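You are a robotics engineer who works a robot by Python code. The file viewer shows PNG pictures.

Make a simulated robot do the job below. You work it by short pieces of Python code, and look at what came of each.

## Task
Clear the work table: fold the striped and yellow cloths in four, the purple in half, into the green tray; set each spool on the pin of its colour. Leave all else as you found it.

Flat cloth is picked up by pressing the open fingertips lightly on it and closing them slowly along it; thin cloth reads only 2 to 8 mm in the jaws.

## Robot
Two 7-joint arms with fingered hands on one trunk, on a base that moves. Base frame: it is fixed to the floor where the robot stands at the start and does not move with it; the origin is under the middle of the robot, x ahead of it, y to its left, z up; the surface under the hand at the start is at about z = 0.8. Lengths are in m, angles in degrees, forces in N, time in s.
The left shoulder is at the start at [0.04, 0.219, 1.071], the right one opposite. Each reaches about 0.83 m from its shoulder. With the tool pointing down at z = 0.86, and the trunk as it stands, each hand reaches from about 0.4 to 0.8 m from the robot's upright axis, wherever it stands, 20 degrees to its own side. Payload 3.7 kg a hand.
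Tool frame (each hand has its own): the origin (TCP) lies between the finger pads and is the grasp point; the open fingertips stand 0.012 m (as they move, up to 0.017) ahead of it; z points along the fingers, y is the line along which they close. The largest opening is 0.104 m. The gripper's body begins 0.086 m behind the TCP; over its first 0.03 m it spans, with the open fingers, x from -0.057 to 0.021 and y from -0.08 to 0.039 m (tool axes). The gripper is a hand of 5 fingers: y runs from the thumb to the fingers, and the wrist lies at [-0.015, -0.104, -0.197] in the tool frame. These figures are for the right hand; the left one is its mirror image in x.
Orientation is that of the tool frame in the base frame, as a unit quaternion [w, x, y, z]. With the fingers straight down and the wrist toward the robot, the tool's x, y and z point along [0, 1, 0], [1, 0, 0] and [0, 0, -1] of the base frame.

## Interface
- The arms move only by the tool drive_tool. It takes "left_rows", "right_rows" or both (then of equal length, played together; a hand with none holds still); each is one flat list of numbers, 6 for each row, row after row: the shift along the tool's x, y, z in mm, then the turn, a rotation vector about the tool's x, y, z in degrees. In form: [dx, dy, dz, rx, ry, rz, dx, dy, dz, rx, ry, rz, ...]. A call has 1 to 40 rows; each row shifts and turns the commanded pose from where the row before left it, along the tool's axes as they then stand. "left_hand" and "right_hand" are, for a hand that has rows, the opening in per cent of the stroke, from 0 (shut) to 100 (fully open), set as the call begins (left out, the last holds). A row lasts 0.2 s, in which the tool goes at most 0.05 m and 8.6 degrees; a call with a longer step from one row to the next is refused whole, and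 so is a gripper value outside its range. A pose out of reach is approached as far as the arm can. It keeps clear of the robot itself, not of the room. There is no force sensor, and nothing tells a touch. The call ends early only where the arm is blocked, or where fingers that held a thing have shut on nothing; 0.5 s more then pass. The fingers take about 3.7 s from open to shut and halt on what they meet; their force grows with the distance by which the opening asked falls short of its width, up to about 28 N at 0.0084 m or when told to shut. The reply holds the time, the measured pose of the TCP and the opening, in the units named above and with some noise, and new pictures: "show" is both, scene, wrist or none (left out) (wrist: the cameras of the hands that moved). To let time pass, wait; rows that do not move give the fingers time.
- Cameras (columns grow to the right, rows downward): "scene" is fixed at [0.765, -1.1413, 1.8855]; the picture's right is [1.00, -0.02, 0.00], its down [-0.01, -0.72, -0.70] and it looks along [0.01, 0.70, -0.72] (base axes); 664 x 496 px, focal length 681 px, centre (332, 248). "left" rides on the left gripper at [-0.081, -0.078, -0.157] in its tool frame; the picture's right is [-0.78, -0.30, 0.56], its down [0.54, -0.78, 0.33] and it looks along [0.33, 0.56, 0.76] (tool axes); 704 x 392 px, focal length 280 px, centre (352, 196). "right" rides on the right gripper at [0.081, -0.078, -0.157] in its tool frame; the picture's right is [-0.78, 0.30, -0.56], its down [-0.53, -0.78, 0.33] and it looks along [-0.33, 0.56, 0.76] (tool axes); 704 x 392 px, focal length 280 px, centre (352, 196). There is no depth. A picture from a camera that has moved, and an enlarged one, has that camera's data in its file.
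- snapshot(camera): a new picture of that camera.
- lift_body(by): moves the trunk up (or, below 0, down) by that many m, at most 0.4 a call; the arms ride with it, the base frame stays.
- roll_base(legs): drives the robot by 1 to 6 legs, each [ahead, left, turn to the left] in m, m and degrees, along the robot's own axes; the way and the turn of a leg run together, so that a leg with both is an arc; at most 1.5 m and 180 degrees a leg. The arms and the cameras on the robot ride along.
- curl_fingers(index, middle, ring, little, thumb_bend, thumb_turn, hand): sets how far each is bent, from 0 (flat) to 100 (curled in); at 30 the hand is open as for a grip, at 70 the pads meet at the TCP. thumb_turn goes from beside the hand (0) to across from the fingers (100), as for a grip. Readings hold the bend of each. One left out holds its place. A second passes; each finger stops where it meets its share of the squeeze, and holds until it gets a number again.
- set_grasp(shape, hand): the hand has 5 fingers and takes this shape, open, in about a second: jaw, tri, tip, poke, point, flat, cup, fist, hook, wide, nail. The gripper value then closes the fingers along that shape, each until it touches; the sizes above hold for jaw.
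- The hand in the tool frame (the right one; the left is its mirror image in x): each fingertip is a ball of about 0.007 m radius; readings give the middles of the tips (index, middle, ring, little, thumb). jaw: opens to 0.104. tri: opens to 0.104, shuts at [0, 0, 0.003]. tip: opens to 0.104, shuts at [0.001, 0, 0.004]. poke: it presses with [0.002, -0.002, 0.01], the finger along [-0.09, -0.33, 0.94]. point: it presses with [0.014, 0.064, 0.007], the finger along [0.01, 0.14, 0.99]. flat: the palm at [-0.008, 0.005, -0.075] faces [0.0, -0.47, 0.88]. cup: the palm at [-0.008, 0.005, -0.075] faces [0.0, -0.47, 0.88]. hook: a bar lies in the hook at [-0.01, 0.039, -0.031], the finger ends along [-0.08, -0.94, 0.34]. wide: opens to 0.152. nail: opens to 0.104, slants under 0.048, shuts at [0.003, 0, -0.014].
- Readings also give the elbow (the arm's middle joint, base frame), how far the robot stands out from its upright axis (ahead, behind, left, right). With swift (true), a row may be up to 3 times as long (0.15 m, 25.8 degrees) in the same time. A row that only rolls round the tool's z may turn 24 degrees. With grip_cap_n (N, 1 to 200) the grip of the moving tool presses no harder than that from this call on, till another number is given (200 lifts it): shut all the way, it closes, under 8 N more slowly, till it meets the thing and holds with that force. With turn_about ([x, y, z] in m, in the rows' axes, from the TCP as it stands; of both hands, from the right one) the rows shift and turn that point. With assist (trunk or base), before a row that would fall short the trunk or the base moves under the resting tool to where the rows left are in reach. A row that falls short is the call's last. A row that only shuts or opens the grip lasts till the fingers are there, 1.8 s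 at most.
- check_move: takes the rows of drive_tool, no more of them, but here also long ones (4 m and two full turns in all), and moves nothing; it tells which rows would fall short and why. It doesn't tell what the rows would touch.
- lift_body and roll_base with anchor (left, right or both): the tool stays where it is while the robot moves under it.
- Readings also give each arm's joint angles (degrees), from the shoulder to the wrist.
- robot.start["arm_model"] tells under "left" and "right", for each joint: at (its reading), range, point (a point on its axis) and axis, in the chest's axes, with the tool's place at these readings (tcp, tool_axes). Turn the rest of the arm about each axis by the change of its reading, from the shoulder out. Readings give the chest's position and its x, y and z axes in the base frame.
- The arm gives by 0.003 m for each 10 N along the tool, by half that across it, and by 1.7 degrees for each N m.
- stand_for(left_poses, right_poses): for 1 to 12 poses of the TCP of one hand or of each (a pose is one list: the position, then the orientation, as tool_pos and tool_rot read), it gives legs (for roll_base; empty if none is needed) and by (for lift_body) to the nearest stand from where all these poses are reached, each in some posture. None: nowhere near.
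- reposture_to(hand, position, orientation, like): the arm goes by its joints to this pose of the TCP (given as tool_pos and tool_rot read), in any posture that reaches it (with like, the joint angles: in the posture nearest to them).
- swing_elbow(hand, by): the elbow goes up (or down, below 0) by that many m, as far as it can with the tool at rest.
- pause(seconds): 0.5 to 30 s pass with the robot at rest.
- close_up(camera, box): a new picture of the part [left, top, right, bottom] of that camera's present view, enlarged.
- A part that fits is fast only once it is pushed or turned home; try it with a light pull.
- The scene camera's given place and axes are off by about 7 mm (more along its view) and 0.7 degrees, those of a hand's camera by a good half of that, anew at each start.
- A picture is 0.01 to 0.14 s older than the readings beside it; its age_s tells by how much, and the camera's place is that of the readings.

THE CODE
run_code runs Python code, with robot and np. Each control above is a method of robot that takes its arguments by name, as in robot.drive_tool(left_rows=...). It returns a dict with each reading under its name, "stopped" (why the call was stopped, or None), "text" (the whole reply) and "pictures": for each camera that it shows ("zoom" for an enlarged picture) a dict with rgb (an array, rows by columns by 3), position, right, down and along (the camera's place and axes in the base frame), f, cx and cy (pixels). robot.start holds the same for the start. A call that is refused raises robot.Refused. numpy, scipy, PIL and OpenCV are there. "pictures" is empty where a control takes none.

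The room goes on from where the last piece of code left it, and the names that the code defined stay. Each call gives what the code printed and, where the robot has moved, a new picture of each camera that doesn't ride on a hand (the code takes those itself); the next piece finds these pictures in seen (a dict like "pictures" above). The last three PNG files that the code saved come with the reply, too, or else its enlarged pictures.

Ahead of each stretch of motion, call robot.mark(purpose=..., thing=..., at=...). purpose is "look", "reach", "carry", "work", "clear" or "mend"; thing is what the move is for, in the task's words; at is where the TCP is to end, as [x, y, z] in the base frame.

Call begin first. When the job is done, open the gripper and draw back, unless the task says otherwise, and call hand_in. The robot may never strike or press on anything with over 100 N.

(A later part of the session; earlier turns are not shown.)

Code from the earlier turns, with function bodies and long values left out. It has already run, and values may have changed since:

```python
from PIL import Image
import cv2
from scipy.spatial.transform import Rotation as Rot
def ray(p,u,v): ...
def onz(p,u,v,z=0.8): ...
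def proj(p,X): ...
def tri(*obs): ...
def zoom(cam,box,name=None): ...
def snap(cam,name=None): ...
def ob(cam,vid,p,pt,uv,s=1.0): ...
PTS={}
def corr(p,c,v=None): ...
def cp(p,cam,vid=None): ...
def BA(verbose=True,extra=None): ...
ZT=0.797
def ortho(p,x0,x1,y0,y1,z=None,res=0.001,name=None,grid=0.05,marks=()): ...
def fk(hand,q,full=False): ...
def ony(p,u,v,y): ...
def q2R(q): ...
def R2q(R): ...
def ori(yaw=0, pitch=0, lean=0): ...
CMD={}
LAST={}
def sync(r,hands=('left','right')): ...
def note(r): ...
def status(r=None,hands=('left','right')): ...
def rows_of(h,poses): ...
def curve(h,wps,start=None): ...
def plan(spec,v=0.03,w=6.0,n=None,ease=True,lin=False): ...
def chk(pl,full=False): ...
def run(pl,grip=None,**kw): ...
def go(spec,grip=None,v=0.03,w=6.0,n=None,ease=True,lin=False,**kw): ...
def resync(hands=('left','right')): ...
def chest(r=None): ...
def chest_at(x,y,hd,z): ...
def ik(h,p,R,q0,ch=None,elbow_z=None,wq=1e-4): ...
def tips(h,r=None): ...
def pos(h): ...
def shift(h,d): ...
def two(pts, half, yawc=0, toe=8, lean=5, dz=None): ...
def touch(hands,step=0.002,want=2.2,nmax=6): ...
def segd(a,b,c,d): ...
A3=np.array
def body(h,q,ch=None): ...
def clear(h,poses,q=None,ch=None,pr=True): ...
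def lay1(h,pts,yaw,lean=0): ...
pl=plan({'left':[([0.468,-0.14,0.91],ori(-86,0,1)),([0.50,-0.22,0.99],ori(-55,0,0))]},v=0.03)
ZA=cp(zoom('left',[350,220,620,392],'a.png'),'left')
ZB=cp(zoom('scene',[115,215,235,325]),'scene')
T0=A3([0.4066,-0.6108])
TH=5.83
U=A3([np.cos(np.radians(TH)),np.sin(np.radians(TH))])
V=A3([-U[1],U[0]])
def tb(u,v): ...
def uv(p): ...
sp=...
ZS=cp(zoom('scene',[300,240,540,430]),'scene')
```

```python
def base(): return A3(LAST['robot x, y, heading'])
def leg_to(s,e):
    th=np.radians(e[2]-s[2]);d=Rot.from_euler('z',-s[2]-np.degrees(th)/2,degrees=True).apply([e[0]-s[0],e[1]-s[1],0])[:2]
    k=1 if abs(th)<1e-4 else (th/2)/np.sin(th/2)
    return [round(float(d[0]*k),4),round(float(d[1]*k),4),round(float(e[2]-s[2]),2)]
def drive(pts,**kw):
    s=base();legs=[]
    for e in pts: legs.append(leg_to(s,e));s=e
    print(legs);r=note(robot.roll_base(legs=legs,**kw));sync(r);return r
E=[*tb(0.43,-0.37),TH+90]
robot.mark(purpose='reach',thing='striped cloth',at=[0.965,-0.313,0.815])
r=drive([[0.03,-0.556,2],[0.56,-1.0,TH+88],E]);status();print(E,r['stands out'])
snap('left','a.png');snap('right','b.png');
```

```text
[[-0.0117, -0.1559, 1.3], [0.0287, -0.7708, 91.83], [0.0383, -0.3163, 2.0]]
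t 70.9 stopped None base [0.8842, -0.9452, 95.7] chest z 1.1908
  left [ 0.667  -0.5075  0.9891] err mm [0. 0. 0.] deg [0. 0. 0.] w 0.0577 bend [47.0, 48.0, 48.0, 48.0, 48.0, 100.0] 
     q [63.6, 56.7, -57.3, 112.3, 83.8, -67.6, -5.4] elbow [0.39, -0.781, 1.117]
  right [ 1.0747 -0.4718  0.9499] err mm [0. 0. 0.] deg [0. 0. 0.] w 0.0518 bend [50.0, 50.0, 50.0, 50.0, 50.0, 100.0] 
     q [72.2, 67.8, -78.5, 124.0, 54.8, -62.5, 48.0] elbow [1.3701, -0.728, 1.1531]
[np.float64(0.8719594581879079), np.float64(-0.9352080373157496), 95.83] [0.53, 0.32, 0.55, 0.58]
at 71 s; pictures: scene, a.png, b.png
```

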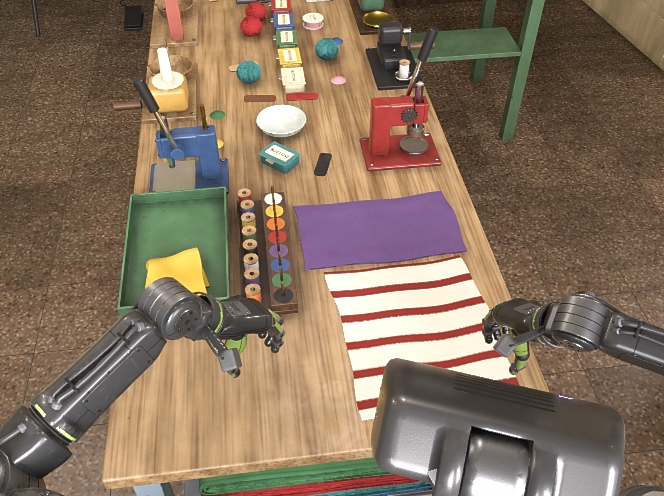

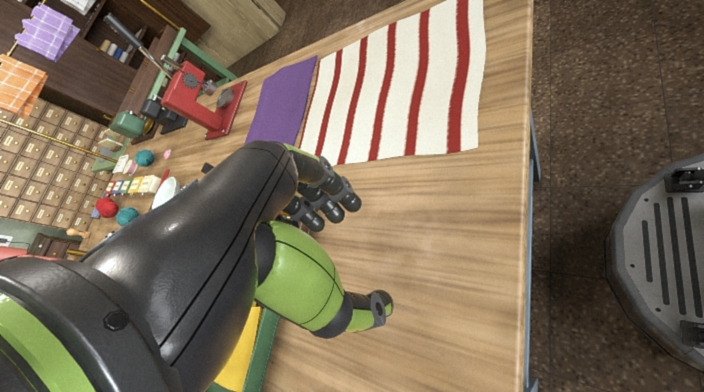

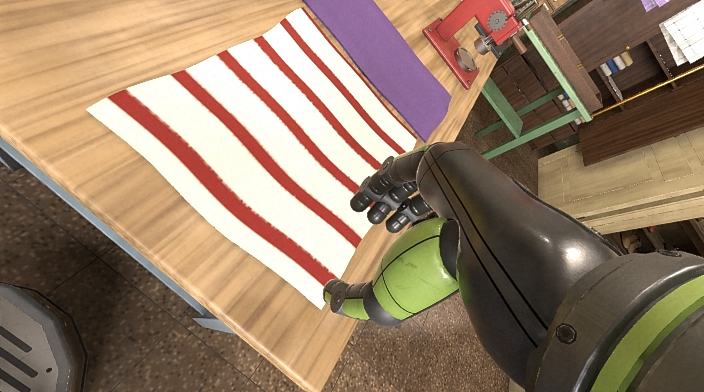

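```python
L5=snap('left');R5=snap('right')
for n,q in dict(c_sNR=(86,109),c_sNL=(300,8),c_sFR=(323,309),c_sFL=(417,143)).items(): print('R',n,(onz(cp(R5,'right'),*q,0.8)-PTS[n]).round(4))
for n,q in dict(c_sNR=(478,151),c_sFL=(319,58)).items(): print('L',n,(onz(cp(L5,'left'),*q,0.8)-PTS[n]).round(4))
mN=(PTS['c_sNL']+PTS['c_sNR'])/2;mF=(PTS['c_sFL']+PTS['c_sFR'])/2;mid=(mN+mF)/2;d=mF-mN;ang=np.degrees(np.arctan2(d[1],d[0]));print(mN,mF,mid,ang,np.linalg.norm(d))
YC=ang+90
fw=A3([np.cos(np.radians(YC)),np.sin(np.radians(YC))])
Cs=mid[:2]+0.004*fw+A3([0.002,0])
sp=two([(*Cs,0.87,1),(*Cs,0.822,1)],0.105,yawc=YC,toe=3,lean=2)
pl=plan(sp,v=0.03);chk(pl);clear('left',pl['left']);clear('right',pl['right']);print(len(pl['left']))
```

```text
R c_sNR [0.0007 0.011  0.0002]
R c_sNL [0.003  0.0059 0.0015]
R c_sFR [ 0.0021  0.0095 -0.0002]
R c_sFL [ 0.0101  0.0007 -0.    ]
L c_sNR [-0.0034 -0.0057  0.0002]
L c_sFL [ 0.0066 -0.0045 -0.    ]
[ 0.815  -0.3335  0.7991] [ 1.1138 -0.2928  0.8001] [ 0.9644 -0.3131  0.7996] 7.759271266662461 0.3015298737176346
check: every row is in reach
left fingertips at the last pose, as now bent (base frame): [[0.864, -0.287, 0.816], [0.847, -0.288, 0.815], [0.83, -0.29, 0.819], [0.815, -0.289, 0.83], [0.864, -0.36, 0.815]]
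right fingertips at the last pose, as now bent (base frame): [[1.058, -0.264, 0.823], [1.074, -0.26, 0.823], [1.091, -0.257, 0.826], [1.105, -0.252, 0.838], [1.076, -0.328, 0.823]]
left min clearance (np.float64(0.517), 'palm', 'redpress', 14) lowest 0.952 ik err 0.0 end q [ 62.   1. -74.  55.  27. -62.  61.] elbow [ 0.651 -0.647  1.045]
right min clearance (np.float64(0.479), 'palm', 'redlever', 12) lowest 0.959 ik err 0.0 end q [ 66.  41. -81.  71.  54. -44.  37.] elbow [ 1.266 -0.637  1.089]
15
at 71 s; pictures: scene
```

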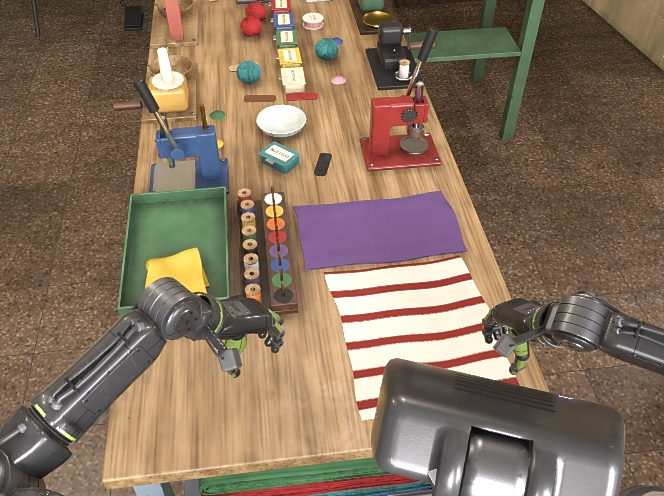

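```python
r=run(pl,grip={'left':64,'right':64});status()
L6=cp(snap('left','a.png'),'left');R6=cp(snap('right','b.png'),'right')
ims=[]
for h,p in(('left',L6),('right',R6)):
    t=tips(h);zz=pos(h)[2]-0.011-0.006
    ortho(p,0.76,1.18,-0.50,-0.12,z=zz,res=0.0008,name='o_%s.png'%h,grid=0.05,marks=[t[0],t[1],t[4],pos(h)])
    ims.append(np.array(Image.open('o_%s.png'%h)))
import os;os.remove('o_left.png');os.remove('o_right.png')
Image.fromarray(np.hstack(ims)).save('c.png')
```

```text
t 75.0 stopped None base [0.8842, -0.9452, 95.7] chest z 1.1911
  left [ 0.8607 -0.3225  0.819 ] err mm [-1.2  0.8  0.5] deg [-0.1  0.2  0. ] w 0.0658 bend [45.0, 45.0, 44.0, 46.0, 45.0, 99.0] 
     q [61.2, 1.2, -73.1, 56.8, 26.0, -63.1, 60.6] elbow [0.6471, -0.6478, 1.044]
  right [ 1.0699 -0.2946  0.8257] err mm [-0.   0.4 -0.3] deg [-0.2 -0.3  0.2] w 0.0655 bend [44.0, 45.0, 45.0, 44.0, 45.0, 99.0] 
     q [64.7, 40.8, -79.3, 72.6, 52.8, -45.0, 37.2] elbow [1.2669, -0.6391, 1.0868]
at 75 s; pictures: scene, a.png, b.png, c.png
```

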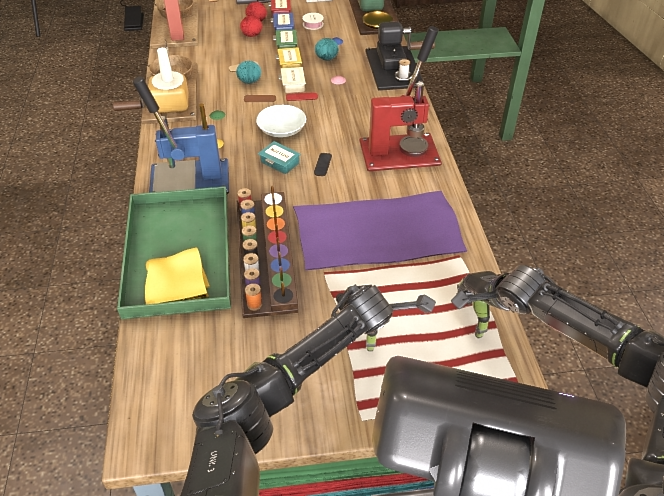

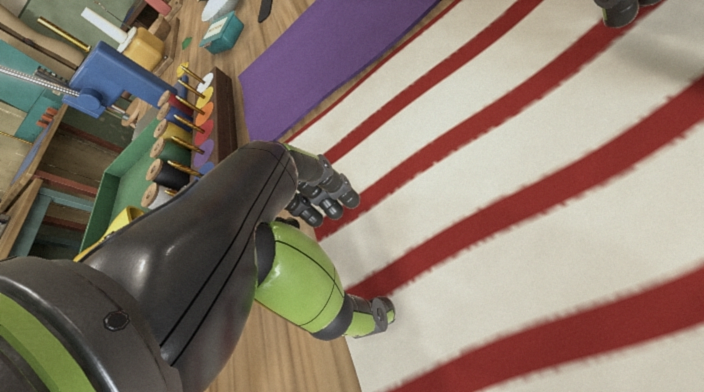

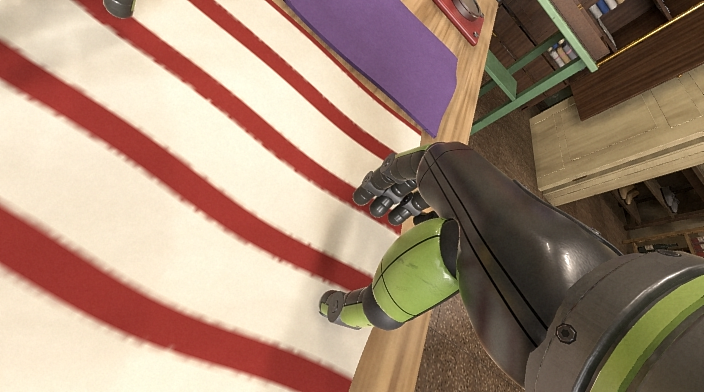

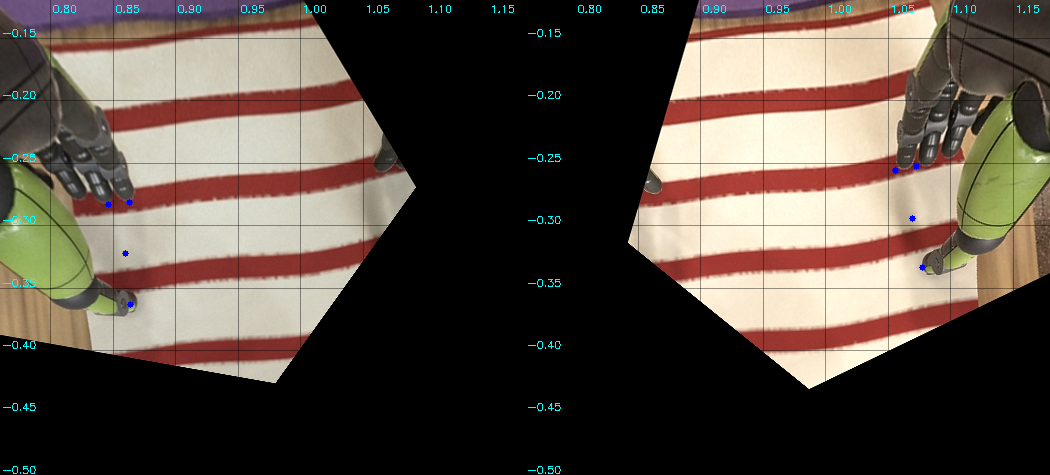

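```python
r=go({'left':[shift('left',[0.0,-0.002,0.8105-CMD['left'][0][2]])],'right':[shift('right',[0,-0.002,0.818-CMD['right'][0][2]])]},n=2)
print({h:((pos(h)-CMD[h][0])*1000).round(1) for h in CMD})
touch(['left','right'],want=1.9);status()
robot.mark(purpose='work',thing='striped cloth',at=[*Cs,0.814])
r=go({'left':[CMD['left']],'right':[CMD['right']]},n=7,grip={'left':30,'right':30});status()
snap('left','a.png');snap('right','b.png');zoom('scene',[300,240,540,430],'c.png');
```

```text
{'left': array([-0.7,  0.3,  0.5]), 'right': array([ 0.5,  0.3, -0.4])}
{'left': (np.float64(0.8085), array([-1. ,  0.7,  1.1])), 'right': (np.float64(0.816), array([-0.1,  0.4,  0.5]))}
{'left': (np.float64(0.8065), array([-1. ,  0.9,  2.8])), 'right': (np.float64(0.814), array([-0.3,  0.6,  2.3]))}
t 76.8 stopped None base [0.8842, -0.9452, 95.7] chest z 1.1913
  left [ 0.8609 -0.3244  0.8093] err mm [-1.   0.9  2.8] deg [-0.1  0.1 -0.1] w 0.0658 bend [45.0, 45.0, 44.0, 46.0, 45.0, 99.0] 
     q [60.4, 0.9, -73.4, 55.7, 25.3, -61.9, 60.8] elbow [0.649, -0.6501, 1.0399]
  right [ 1.0696 -0.2964  0.8163] err mm [-0.3  0.6  2.3] deg [-0.1 -0.3  0.2] w 0.0658 bend [44.0, 45.0, 45.0, 44.0, 45.0, 99.0] 
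     q [64.6, 40.5, -80.9, 71.8, 52.5, -43.3, 38.1] elbow [1.2658, -0.6389, 1.0859]
STOPPED stopped in row 5 (right hand): the held thing left the tool; the commanded pose is now the measured one
time: 79.4
left_tool_pos: [0.8606, -0.3243, 0.8085]
left_tool_rot: [0.015, -0.041, 0.999, 0.009]
left_grip_width: 0.0168
left_shape: jaw
left_bend: [65.0, 65.0, 69.0, 69.0, 63.0, 100.0]
left_fingertips: [[-0.0067, 0.0142, 0.0042], [0.0108, 0.0142, 0.0032], [0.0276, 0.0081, 0.0001], [0.043, 0.0116, -0.0118], [0.0002, -0.015, 0.0021]]
left_joint angles: [60.3, 0.9, -73.4, 55.7, 25.2, -61.9, 60.9]
left_elbow: [0.649, -0.6501, 1.0399]
right_tool_pos: [1.0698, -0.2963, 0.8172]
right_tool_rot: [-0.016
t 79.4 stopped stopped in row 5 (right hand): the held thing left the tool; the commanded pose is now the measured one base [0.8842, -0.9452, 95.7] chest z 1.1912
  left [ 0.8606 -0.3243  0.8085] err mm [0. 0. 0.] deg [0. 0. 0.] w 0.0168 bend [65.0, 65.0, 69.0, 69.0, 63.0, 100.0] 
     q [60.3, 0.9, -73.4, 55.7, 25.2, -61.9, 60.9] elbow [0.649, -0.6501, 1.0399]
  right [ 1.0698 -0.2963  0.8172] err mm [0. 0. 0.] deg [0. 0. 0.] w 0.0336 bend [58.0, 55.0, 58.0, 58.0, 57.0, 100.0] 
     q [64.7, 40.5, -80.9, 71.9, 52.5, -43.5, 38.1] elbow [1.2658, -0.6389, 1.0859]
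at 79 s; pictures: scene, a.png, b.png, c.png
```

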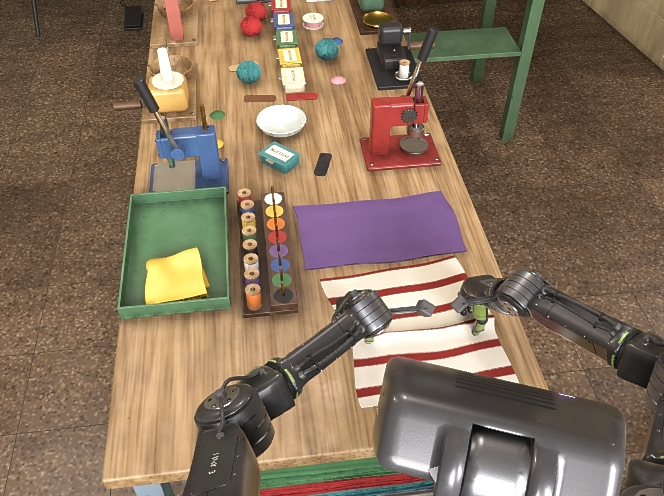

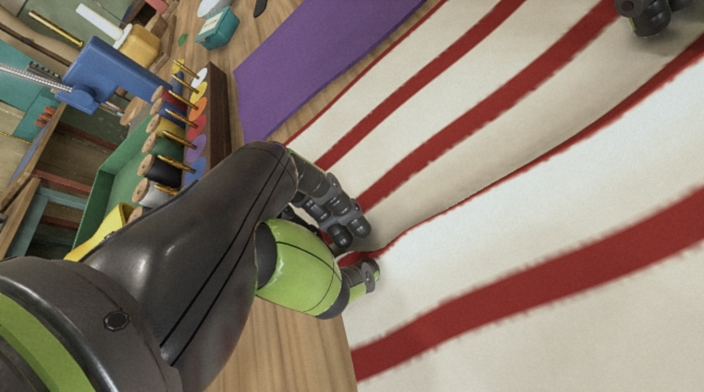

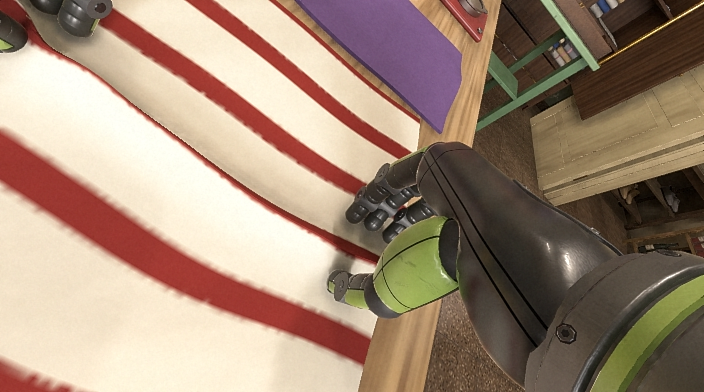

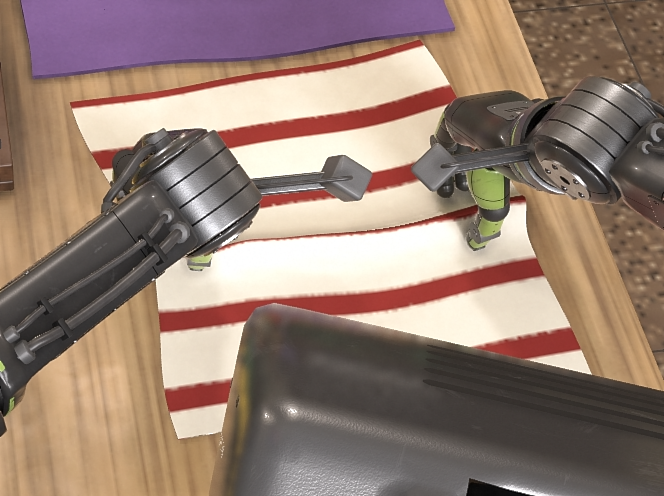

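```python
ims=[]
def ortho_img(p,x0,x1,y0,y1,**kw):
    ortho(p,x0,x1,y0,y1,name='/tmp/o.png',**kw);return np.array(Image.open('/tmp/o.png'))
for h,zz,xx in(('left',0.7985,0.78),('right',0.8055,0.95)):
    p=cp(snap(h),h);t=tips(h);print(t)
    ims.append(ortho_img(p,xx,xx+0.2,-0.42,-0.17,z=zz,res=0.0004,grid=0.02,marks=[t[0],t[1],t[4],pos(h)]))
Image.fromarray(np.hstack(ims)).save('c.png')
ortho(cp(zoom('scene',[300,240,540,430]),'scene'),0.74,1.22,-0.58,-0.06,res=0.0007,name='a.png',grid=0.05);
zoom('right',[260,130,480,350],'b.png');
```

```text
[[ 0.8662 -0.3095  0.8047]
 [ 0.8488 -0.311   0.8052]
 [ 0.8324 -0.3185  0.8077]
 [ 0.8165 -0.3165  0.8192]
 [ 0.8617 -0.3392  0.8061]]
[[ 1.0599 -0.2746  0.8141]
 [ 1.0754 -0.2682  0.8134]
 [ 1.0931 -0.2683  0.8158]
 [ 1.107  -0.2639  0.828 ]
 [ 1.0751 -0.3228  0.813 ]]
at 79 s; pictures: c.png, a.png, b.png
```

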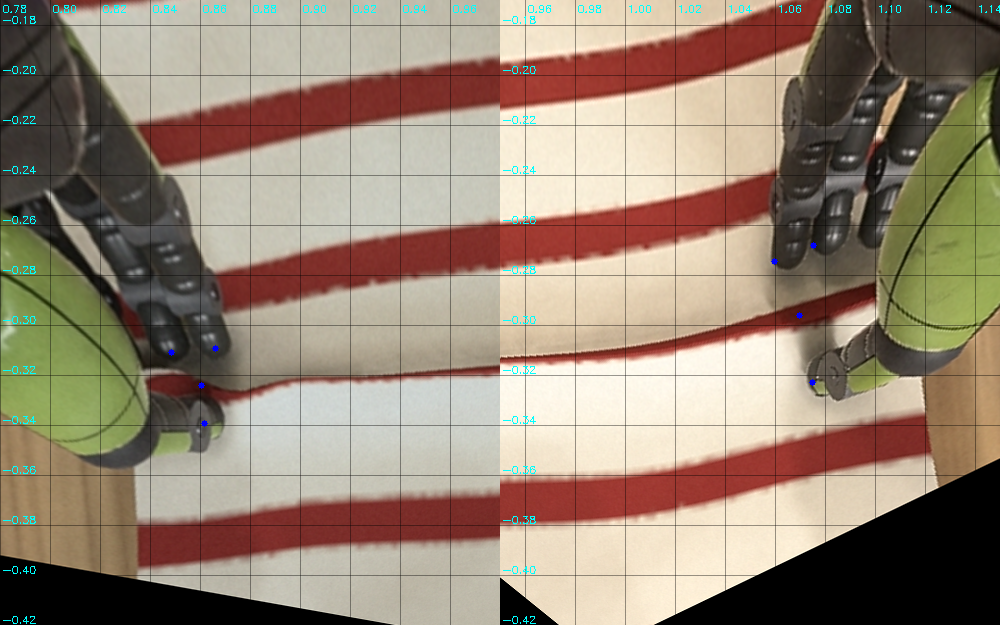

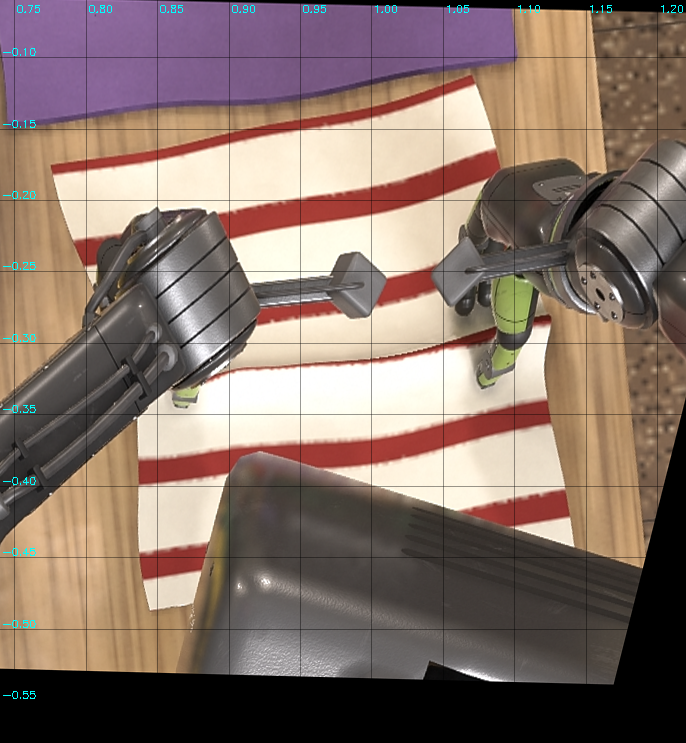

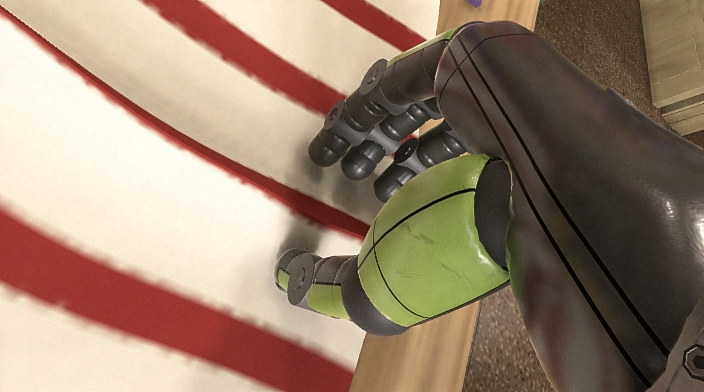

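```python
robot.mark(purpose='mend',thing='striped cloth',at=[0.965,-0.30,0.815])
OL=ori(yaw=YC-3,lean=3,pitch=-0.3);OR=ori(yaw=YC+3,lean=-3,pitch=-0.3)
r=go({'left':[([0.8606,-0.3235,0.817],OL)],'right':[([1.0695,-0.293,0.826],OR)]},n=2)
r=go({'left':[([0.860,-0.320,0.819],OL),([0.860,-0.319,0.8145],OL)],'right':[([1.068,-0.283,0.828],OR),([1.0675,-0.2805,0.8215],OR)]},n=6,grip={'left':57,'right':60});status()
ims=[]
for h,zz,xx in(('left',0.7985,0.78),('right',0.8055,0.95)):
    p=cp(snap(h),h);t=tips(h);print(t)
    ims.append(ortho_img(p,xx,xx+0.2,-0.42,-0.17,z=zz,res=0.0004,grid=0.02,marks=[t[0],t[1],t[4],pos(h)]))
Image.fromarray(np.hstack(ims)).save('c.png')
```

```text
t 82.2 stopped None base [0.8842, -0.9452, 95.7] chest z 1.1912
  left [ 0.8598 -0.3191  0.8139] err mm [-0.2 -0.1 -0.6] deg [0.2 0.2 0.1] w 0.0588 bend [48.0, 47.0, 47.0, 47.0, 47.0, 100.0] 
     q [61.0, 0.7, -71.9, 54.2, 27.4, -61.4, 58.8] elbow [0.65, -0.6482, 1.0441]
  right [ 1.0679 -0.2804  0.8208] err mm [ 0.4  0.1 -0.7] deg [0.2 0.2 0.1] w 0.064 bend [46.0, 46.0, 47.0, 46.0, 45.0, 99.0] 
     q [65.8, 37.8, -79.9, 65.8, 58.2, -43.2, 32.1] elbow [1.2531, -0.6299, 1.0871]
[[ 0.8632 -0.2827  0.8102]
 [ 0.8457 -0.2827  0.8097]
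 [ 0.8289 -0.2845  0.812 ]
 [ 0.8136 -0.2845  0.8235]
 [ 0.8631 -0.3565  0.8109]]
[[ 1.0547 -0.2439  0.8166]
 [ 1.072  -0.2411  0.8158]
 [ 1.088  -0.2378  0.8196]
 [ 1.1031 -0.2312  0.8308]
 [ 1.075  -0.3188  0.8174]]
at 82 s; pictures: scene, o.png, c.png
```

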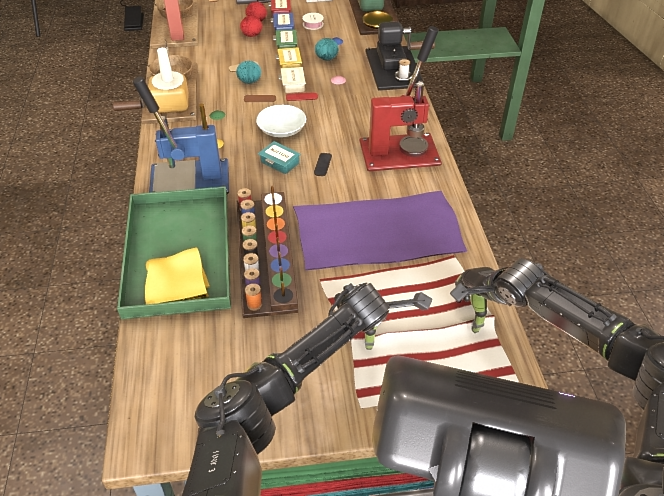

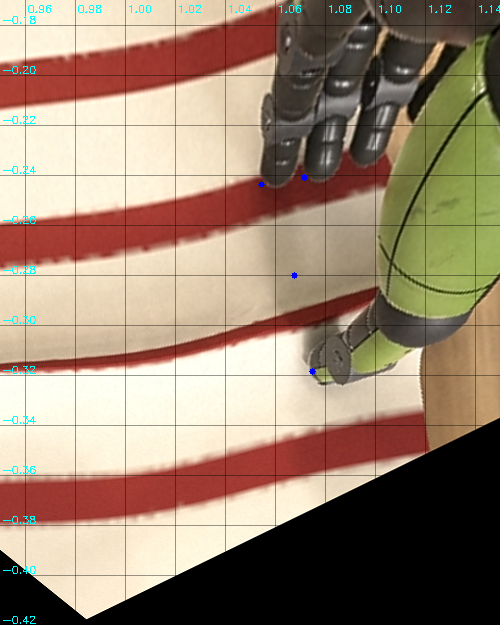

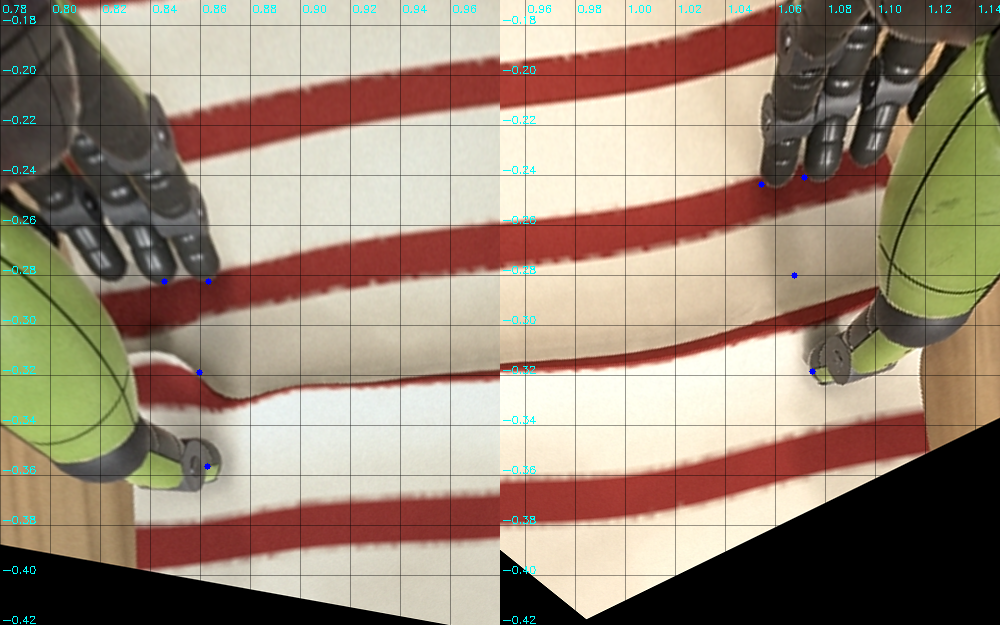

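```python
r=go({'left':[([0.860,-0.3195,0.8055],OL)],'right':[([1.0675,-0.2815,0.8128],OR)]},n=2);status()
robot.mark(purpose='work',thing='striped cloth',at=[0.964,-0.30,0.812])
r=go({'left':[CMD['left']],'right':[CMD['right']]},n=11,grip={'left':0,'right':0});status()
snap('left','a.png');snap('right','b.png');zoom('scene',[300,240,540,430],'c.png');
```

```text
t 83.1 stopped None base [0.8842, -0.9452, 95.7] chest z 1.1915
  left [ 0.8601 -0.3188  0.8091] err mm [0.1 0.7 3.6] deg [ 0.5  0.1 -0. ] w 0.0592 bend [48.0, 47.0, 47.0, 47.0, 47.0, 100.0] 
     q [60.6, 0.1, -72.0, 52.7, 26.9, -60.2, 58.7] elbow [0.6529, -0.6489, 1.042]
  right [ 1.0677 -0.2808  0.8164] err mm [0.2 0.7 3.6] deg [0.7 0.1 0. ] w 0.0623 bend [46.0, 47.0, 47.0, 46.0, 46.0, 99.0] 
     q [65.2, 37.4, -79.8, 65.1, 57.4, -42.3, 32.4] elbow [1.2509, -0.6301, 1.0841]
t 88.1 stopped None base [0.8842, -0.9452, 95.7] chest z 1.1914
  left [ 0.8617 -0.3196  0.8082] err mm [ 1.7 -0.1  2.7] deg [ 0.4 -0.2 -0.2] w 0.0 bend [69.0, 71.0, 72.0, 72.0, 67.0, 100.0] 
     q [60.6, 0.0, -72.0, 52.6, 27.0, -60.0, 58.7] elbow [0.654, -0.6491, 1.0409]
  right [ 1.0658 -0.2812  0.8161] err mm [-1.7  0.3  3.3] deg [0.3 0.3 0.2] w 0.001 bend [70.0, 70.0, 71.0, 72.0, 67.0, 100.0] 
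     q [65.2, 37.2, -79.8, 64.8, 58.1, -42.3, 31.7] elbow [1.25, -0.6289, 1.084]
at 88 s; pictures: scene, a.png, b.png, c.png
```

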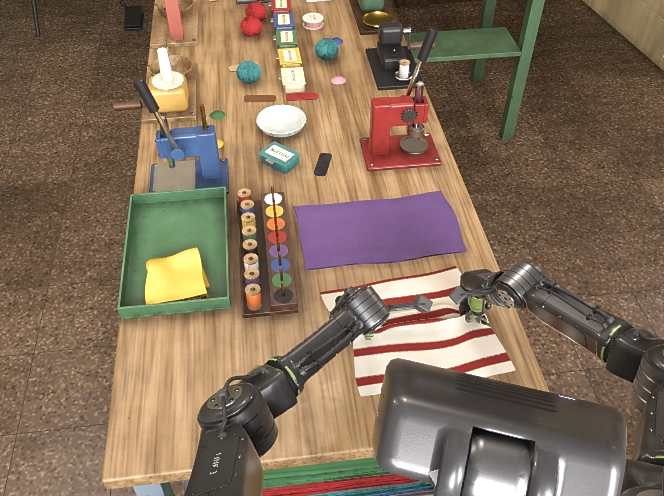

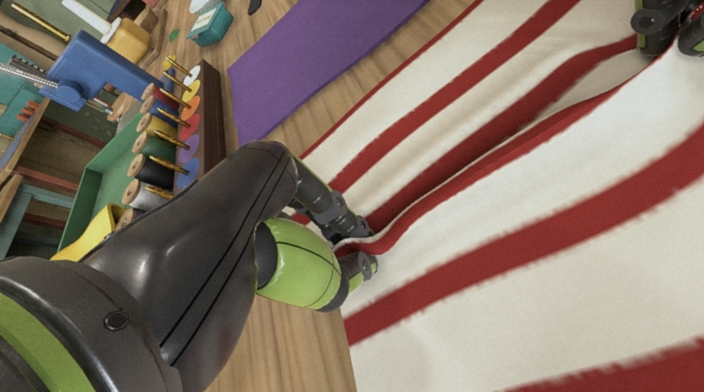

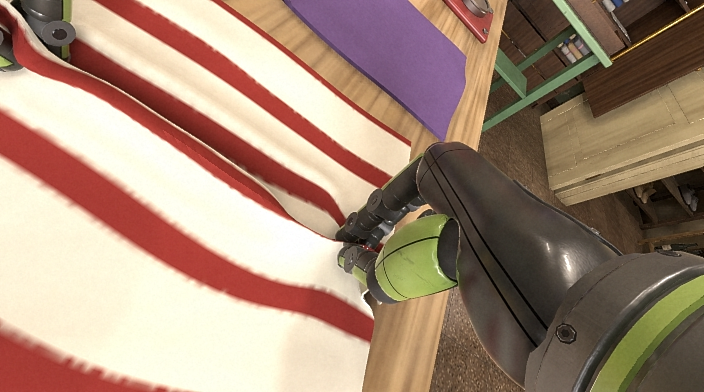

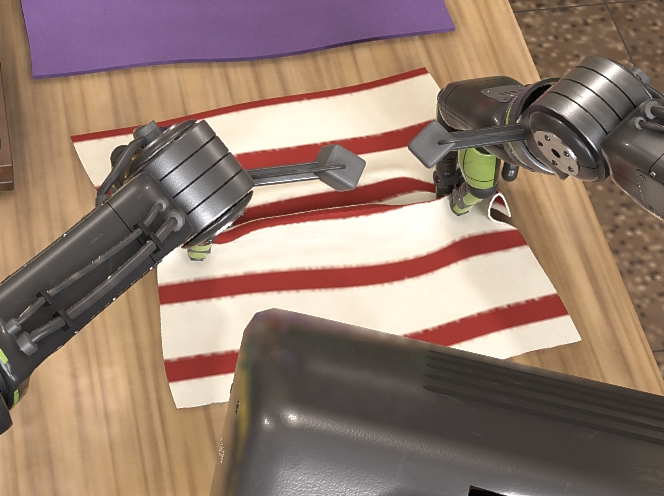

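```python
robot.mark(purpose='work',thing='striped cloth',at=[0.93,-0.31,0.97])
pL=CMD['left'][0].copy();pR=CMD['right'][0].copy()
r=go({'left':[(pL+[0,0,0.07],OL),(pL+[-0.03,-0.012,0.16],OL)],'right':[(pR+[0,0,0.07],OR),(pR+[-0.03,-0.02,0.16],OR)]},v=0.02);status()
snap('left','a.png');snap('right','b.png');zoom('scene',[280,200,540,420],'c.png');
```

```text
t 90.8 stopped None base [0.8842, -0.9452, 95.7] chest z 1.1915
  left [ 0.8292 -0.332   0.9653] err mm [-0.8 -0.5 -0.2] deg [0.1 0.1 0.1] w 0.0 bend [69.0, 71.0, 72.0, 72.0, 67.0, 100.0] 
     q [70.9, 9.3, -64.6, 74.2, 36.0, -81.4, 56.0] elbow [0.599, -0.632, 1.0969]
  right [ 1.0379 -0.302   0.9723] err mm [ 0.4 -0.5 -0.5] deg [0.4 0.1 0.1] w 0.0 bend [69.0, 71.0, 72.0, 72.0, 69.0, 100.0] 
     q [78.5, 42.3, -75.8, 82.9, 61.0, -63.3, 38.6] elbow [1.2727, -0.625, 1.148]
at 92 s; pictures: scene, a.png, b.png, c.png
```

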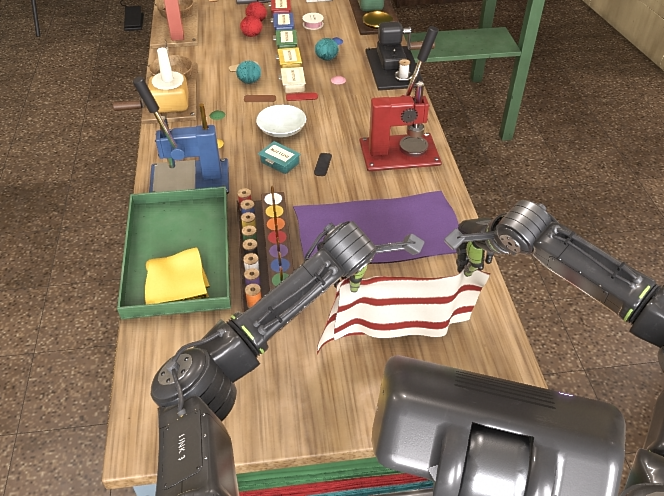

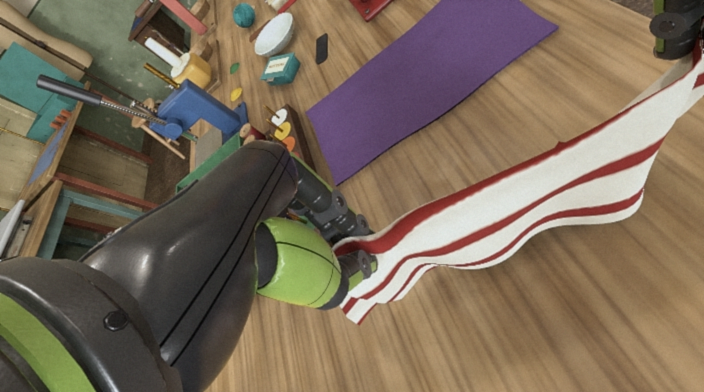

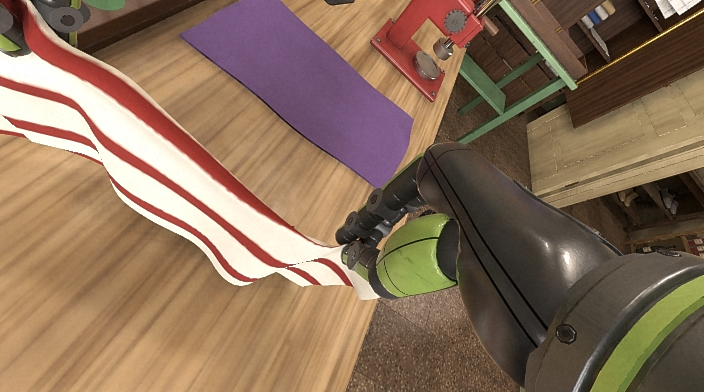

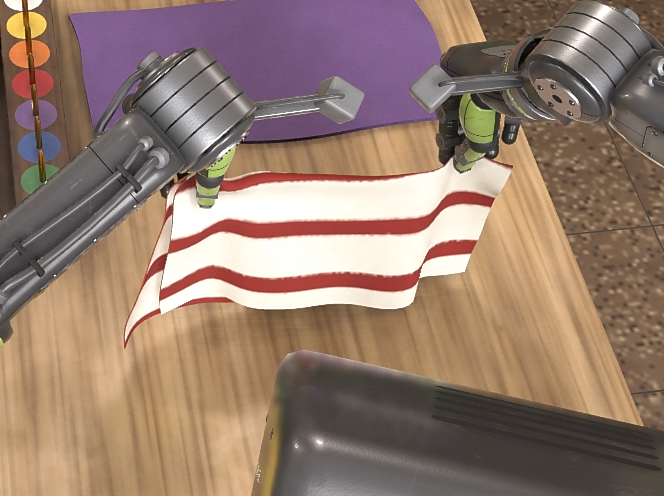

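```python
DZ={'left':-0.0035,'right':0.0035}
def tp(u,v,z,pt): return (*tb(u,v),z,pt)
sp=two([tp(0.40,0.255,0.972,0),tp(0.275,0.285,0.965,2),tp(0.262,0.265,0.935,5),tp(0.26,0.225,0.905,9),tp(0.26,0.17,0.865,13),tp(0.26,0.125,0.836,16),tp(0.26,0.105,0.826,16)],0.1065,yawc=TH+90,toe=3,lean=3)
pl=plan(sp,v=0.02);chk(pl);clear('left',pl['left']);clear('right',pl['right'])
robot.mark(purpose='work',thing='striped cloth',at=[*tb(0.26,0.105),0.826])
r=run(pl);status()
snap('left','a.png');snap('right','b.png');zoom('scene',[130,290,390,470],'c.png');
```

```text
check: every row is in reach
left fingertips at the last pose, as now bent (base frame): [[0.555, -0.485, 0.818], [0.536, -0.486, 0.819], [0.521, -0.493, 0.819], [0.505, -0.496, 0.831], [0.55, -0.5, 0.816]]
right fingertips at the last pose, as now bent (base frame): [[0.753, -0.466, 0.826], [0.771, -0.462, 0.827], [0.789, -0.466, 0.827], [0.803, -0.465, 0.838], [0.763, -0.475, 0.825]]
left min clearance (np.float64(0.401), 'palm', 'lever', 17) lowest 0.93 ik err 0.0 end q [ 20.  63. -47. 112.  11. -41.  65.] elbow [ 0.38  -0.888  1.05 ]
right min clearance (np.float64(0.468), 'palm', 'head', 17) lowest 0.937 ik err 0.0 end q [ 62.   8. -98.  95.   8. -81.  98.] elbow [ 1.096 -0.605  1.042]
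t 100.3 stopped None base [0.8842, -0.9452, 95.7] chest z 1.1907
  left [ 0.5473 -0.4916  0.8212] err mm [-1.3 -0.8 -1.3] deg [ 0.  -0.3  0.1] w 0.0 bend [69.0, 71.0, 72.0, 72.0, 67.0, 100.0] 
     q [21.5, 64.0, -49.4, 112.6, 10.5, -41.3, 66.7] elbow [0.378, -0.8879, 1.0539]
  right [ 0.7586 -0.4706  0.8284] err mm [-1.9 -1.5 -1.1] deg [ 0.1  0.3 -0. ] w 0.0 bend [69.0, 71.0, 72.0, 72.0, 69.0, 100.0] 
     q [64.9, 7.7, -101.0, 95.0, 9.3, -80.6, 101.0] elbow [1.0942, -0.6, 1.054]
at 100 s; pictures: scene, a.png, b.png, c.png
```

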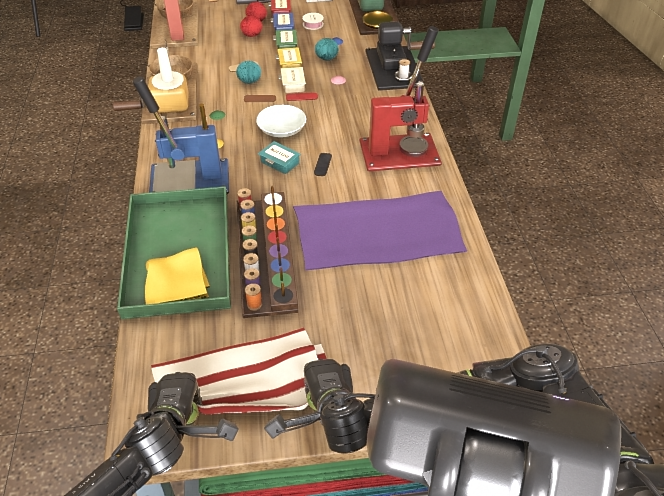

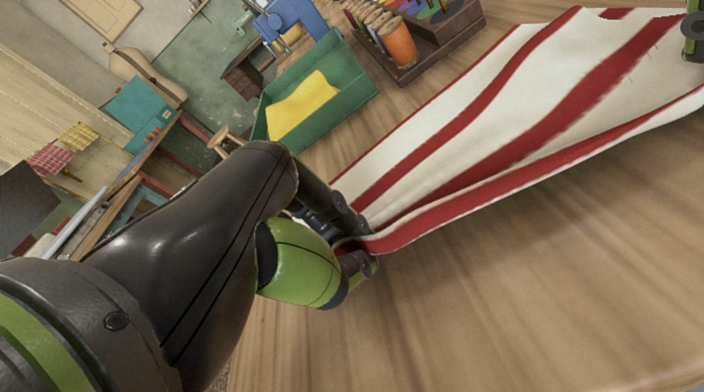

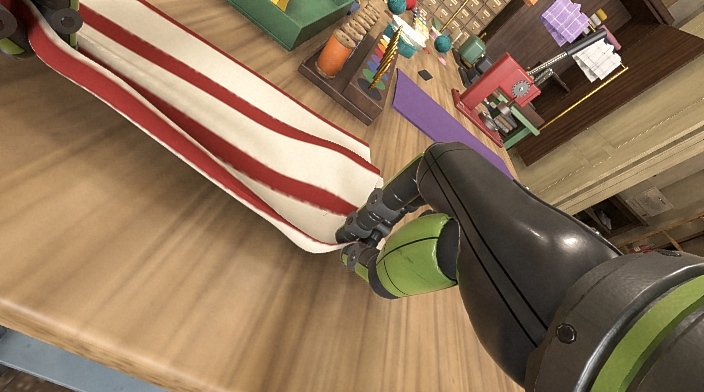

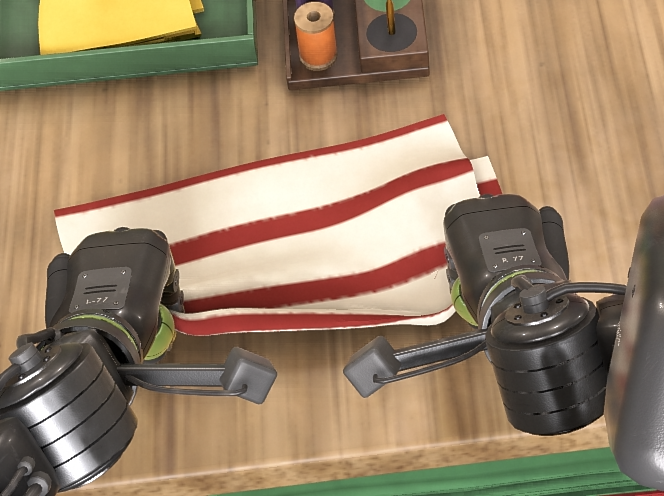

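```python
robot.mark(purpose='clear',thing='striped cloth',at=[*tb(0.26,0.08),0.92])
sp=two([tp(0.26,0.100,0.829,14),tp(0.26,0.088,0.836,10),tp(0.26,0.078,0.85,6)],0.1065,yawc=TH+90,toe=3,lean=3)
r=go(sp,n=7,grip={'left':50,'right':50})
sp=two([tp(0.255,0.078,0.89,3),tp(0.245,0.10,0.925,0)],0.125,yawc=TH+90,toe=0,lean=2)
r=go(sp,v=0.025,grip={'left':38,'right':38});status()
def ortho_t(p,u0,u1,v0,v1,z=None,res=0.0006,grid=0.05,marks=()):
    z=ZT+0.004 if z is None else z
    us=np.arange(u0,u1,res);vs=np.arange(v1,v0,-res);Uu,Vv=np.meshgrid(us,vs)
    X=T0[0]+U[0]*Uu+V[0]*Vv;Y=T0[1]+U[1]*Uu+V[1]*Vv
    P=np.stack([X,Y,np.full_like(X,z)],-1);q=proj(p,P).astype(np.float32)
    q[((P-p['position'])@p['along'])<0.01]=-10
    g=cv2.remap(np.ascontiguousarray(p['rgb']),q[...,0]-0.5,q[...,1]-0.5,cv2.INTER_CUBIC)
    for x in np.arange(np.ceil(u0/grid)*grid,u1,grid):
        c=int(round((x-u0)/res));g[:,c:c+1]=(g[:,c:c+1]*0.6).astype(np.uint8);cv2.putText(g,'%.2f'%x,(c+2,12),0,0.35,(0,255,255),1)
    for y in np.arange(np.ceil(v0/grid)*grid,v1,grid):
        c=int(round((v1-y)/res));g[c:c+1]=(g[c:c+1]*0.6).astype(np.uint8);cv2.putText(g,'%.2f'%y,(2,c-2),0,0.35,(0,255,255),1)
    for m in marks:
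        m=uv(m);cv2.circle(g,(int((m[0]-u0)/res),int((v1-m[1])/res)),3,(0,0,255),-1)
    return g
def save(im,n): Image.fromarray(im).save(n)
save(ortho_t(cp(zoom('scene',[130,290,390,470]),'scene'),0.03,0.48,0.0,0.33,grid=0.02),'a.png')
save(ortho_t(cp(snap('left'),'left'),0.03,0.48,0.0,0.33,z=0.798,grid=0.02),'b.png')
save(ortho_t(cp(snap('right'),'right'),0.03,0.48,0.0,0.33,z=0.805,grid=0.02),'c.png')
```

```text
t 104.3 stopped None base [0.8842, -0.9452, 95.7] chest z 1.1915
  left [ 0.5157 -0.4996  0.92  ] err mm [-0.1 -0.5 -1.5] deg [ 0.3 -0.2 -0.1] w 0.0381 bend [55.0, 55.0, 54.0, 55.0, 56.0, 100.0] 
     q [42.2, 69.7, -47.9, 114.7, 51.2, -63.2, 44.8] elbow [0.362, -0.8641, 1.1089]
  right [ 0.7648 -0.474   0.9272] err mm [ 0.3 -0.3 -1.3] deg [ 0.2 -0.   0.1] w 0.0392 bend [54.0, 55.0, 55.0, 54.0, 55.0, 100.0] 
     q [75.8, 8.1, -86.8, 97.2, 38.9, -89.4, 87.9] elbow [1.093, -0.5779, 1.1159]
at 104 s; pictures: scene, a.png, b.png, c.png
```

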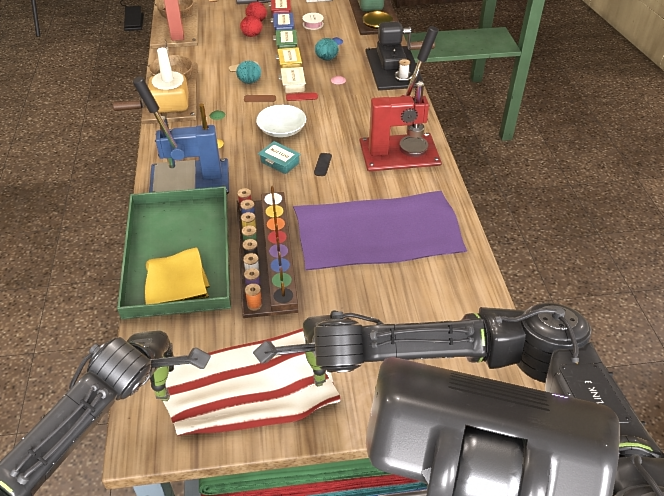

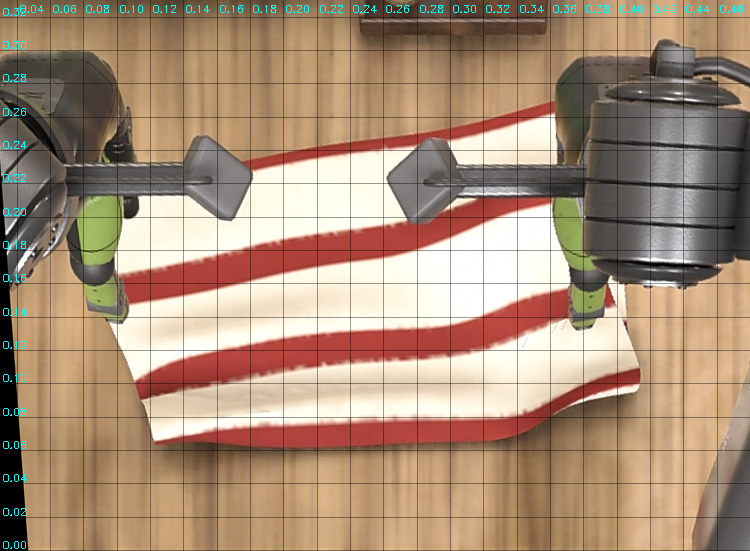

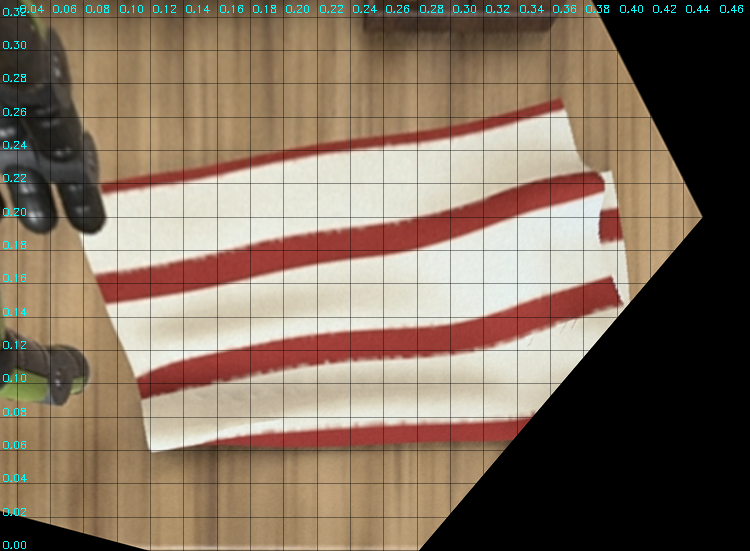

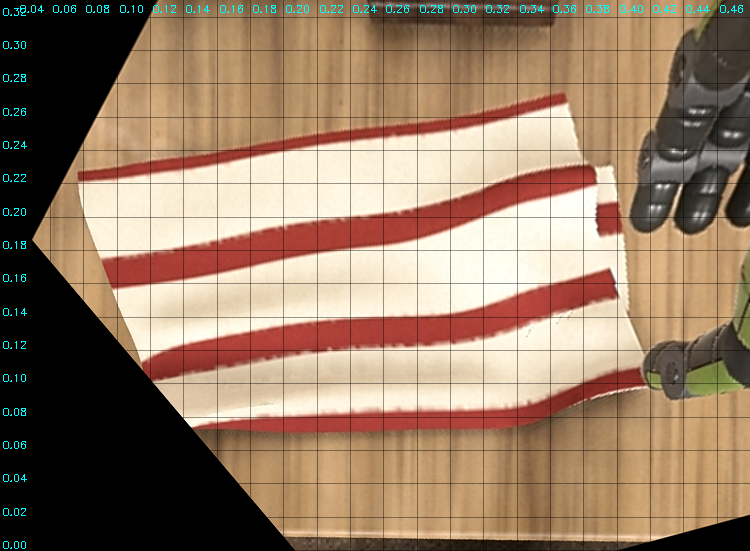

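```python
OL=ori(yaw=TH+90+17,lean=0,pitch=0.2);OR=ori(yaw=TH+90+14,lean=-1,pitch=0.2)
gl=tb(0.0885,0.191);gr=tb(0.349,0.235)
pl=plan({'left':[([*tb(0.092,0.18),0.86],OL),([*gl,0.818],OL)],'right':[([*tb(0.352,0.22),0.868],OR),([*gr,0.827],OR)]},v=0.025)
chk(pl)
robot.mark(purpose='mend',thing='striped cloth',at=[*tb(0.22,0.213),0.812])
r=run(pl,grip={'left':33,'right':33});status()
def tipview(zl,zr,du=0.07,dv=0.07,res=0.0003,hands=('left','right'),name='c.png',grid=0.01):
    ims=[]
    for h in hands:
        zz=zl if h=='left' else zr
        p=cp(snap(h),h);t=tips(h);c=uv(pos(h));print(h,[uv(x).round(4).tolist() for x in t[[0,1,4]]])
        ims.append(ortho_t(p,c[0]-du,c[0]+du,c[1]-dv,c[1]+dv,z=zz,res=res,grid=grid*2,marks=[t[0],t[1],t[4],pos(h)]))
    hh=min(i.shape[0] for i in ims);save(np.hstack([i[:hh] for i in ims]),name)
tipview(0.7995,0.8065);snap('left','a.png');snap('right','b.png');
```

```text
check: every row is in reach
left fingertips at the last pose, as now bent (base frame): [[0.471, -0.386, 0.813], [0.455, -0.391, 0.813], [0.438, -0.397, 0.816], [0.424, -0.401, 0.828], [0.486, -0.438, 0.813]]
right fingertips at the last pose, as now bent (base frame): [[0.715, -0.319, 0.822], [0.731, -0.313, 0.822], [0.746, -0.308, 0.826], [0.761, -0.299, 0.837], [0.74, -0.369, 0.823]]
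t 106.6 stopped None base [0.8842, -0.9452, 95.7] chest z 1.1916
  left [ 0.4756 -0.4115  0.8165] err mm [ 0.4  0.3 -1.5] deg [-0.  -0.3  0.1] w 0.0353 bend [57.0, 57.0, 57.0, 57.0, 56.0, 100.0] 
     q [43.6, 50.2, -53.0, 85.7, 33.6, -61.0, 53.0] elbow [0.414, -0.795, 1.0439]
  right [ 0.7296 -0.342   0.8258] err mm [-0.3 -0.4 -1.2] deg [ 0.1 -0.2  0.1] w 0.0353 bend [57.0, 57.0, 57.0, 57.0, 56.0, 100.0] 
     q [69.8, -4.8, -88.0, 48.5, 43.5, -52.5, 52.6] elbow [1.023, -0.5971, 1.084]
left [[0.0888, 0.2163], [0.0721, 0.2108], [0.0967, 0.1668]]
right [[0.3366, 0.2575], [0.3522, 0.2607], [0.3545, 0.2106]]
at 107 s; pictures: scene, c.png, a.png, b.png
```

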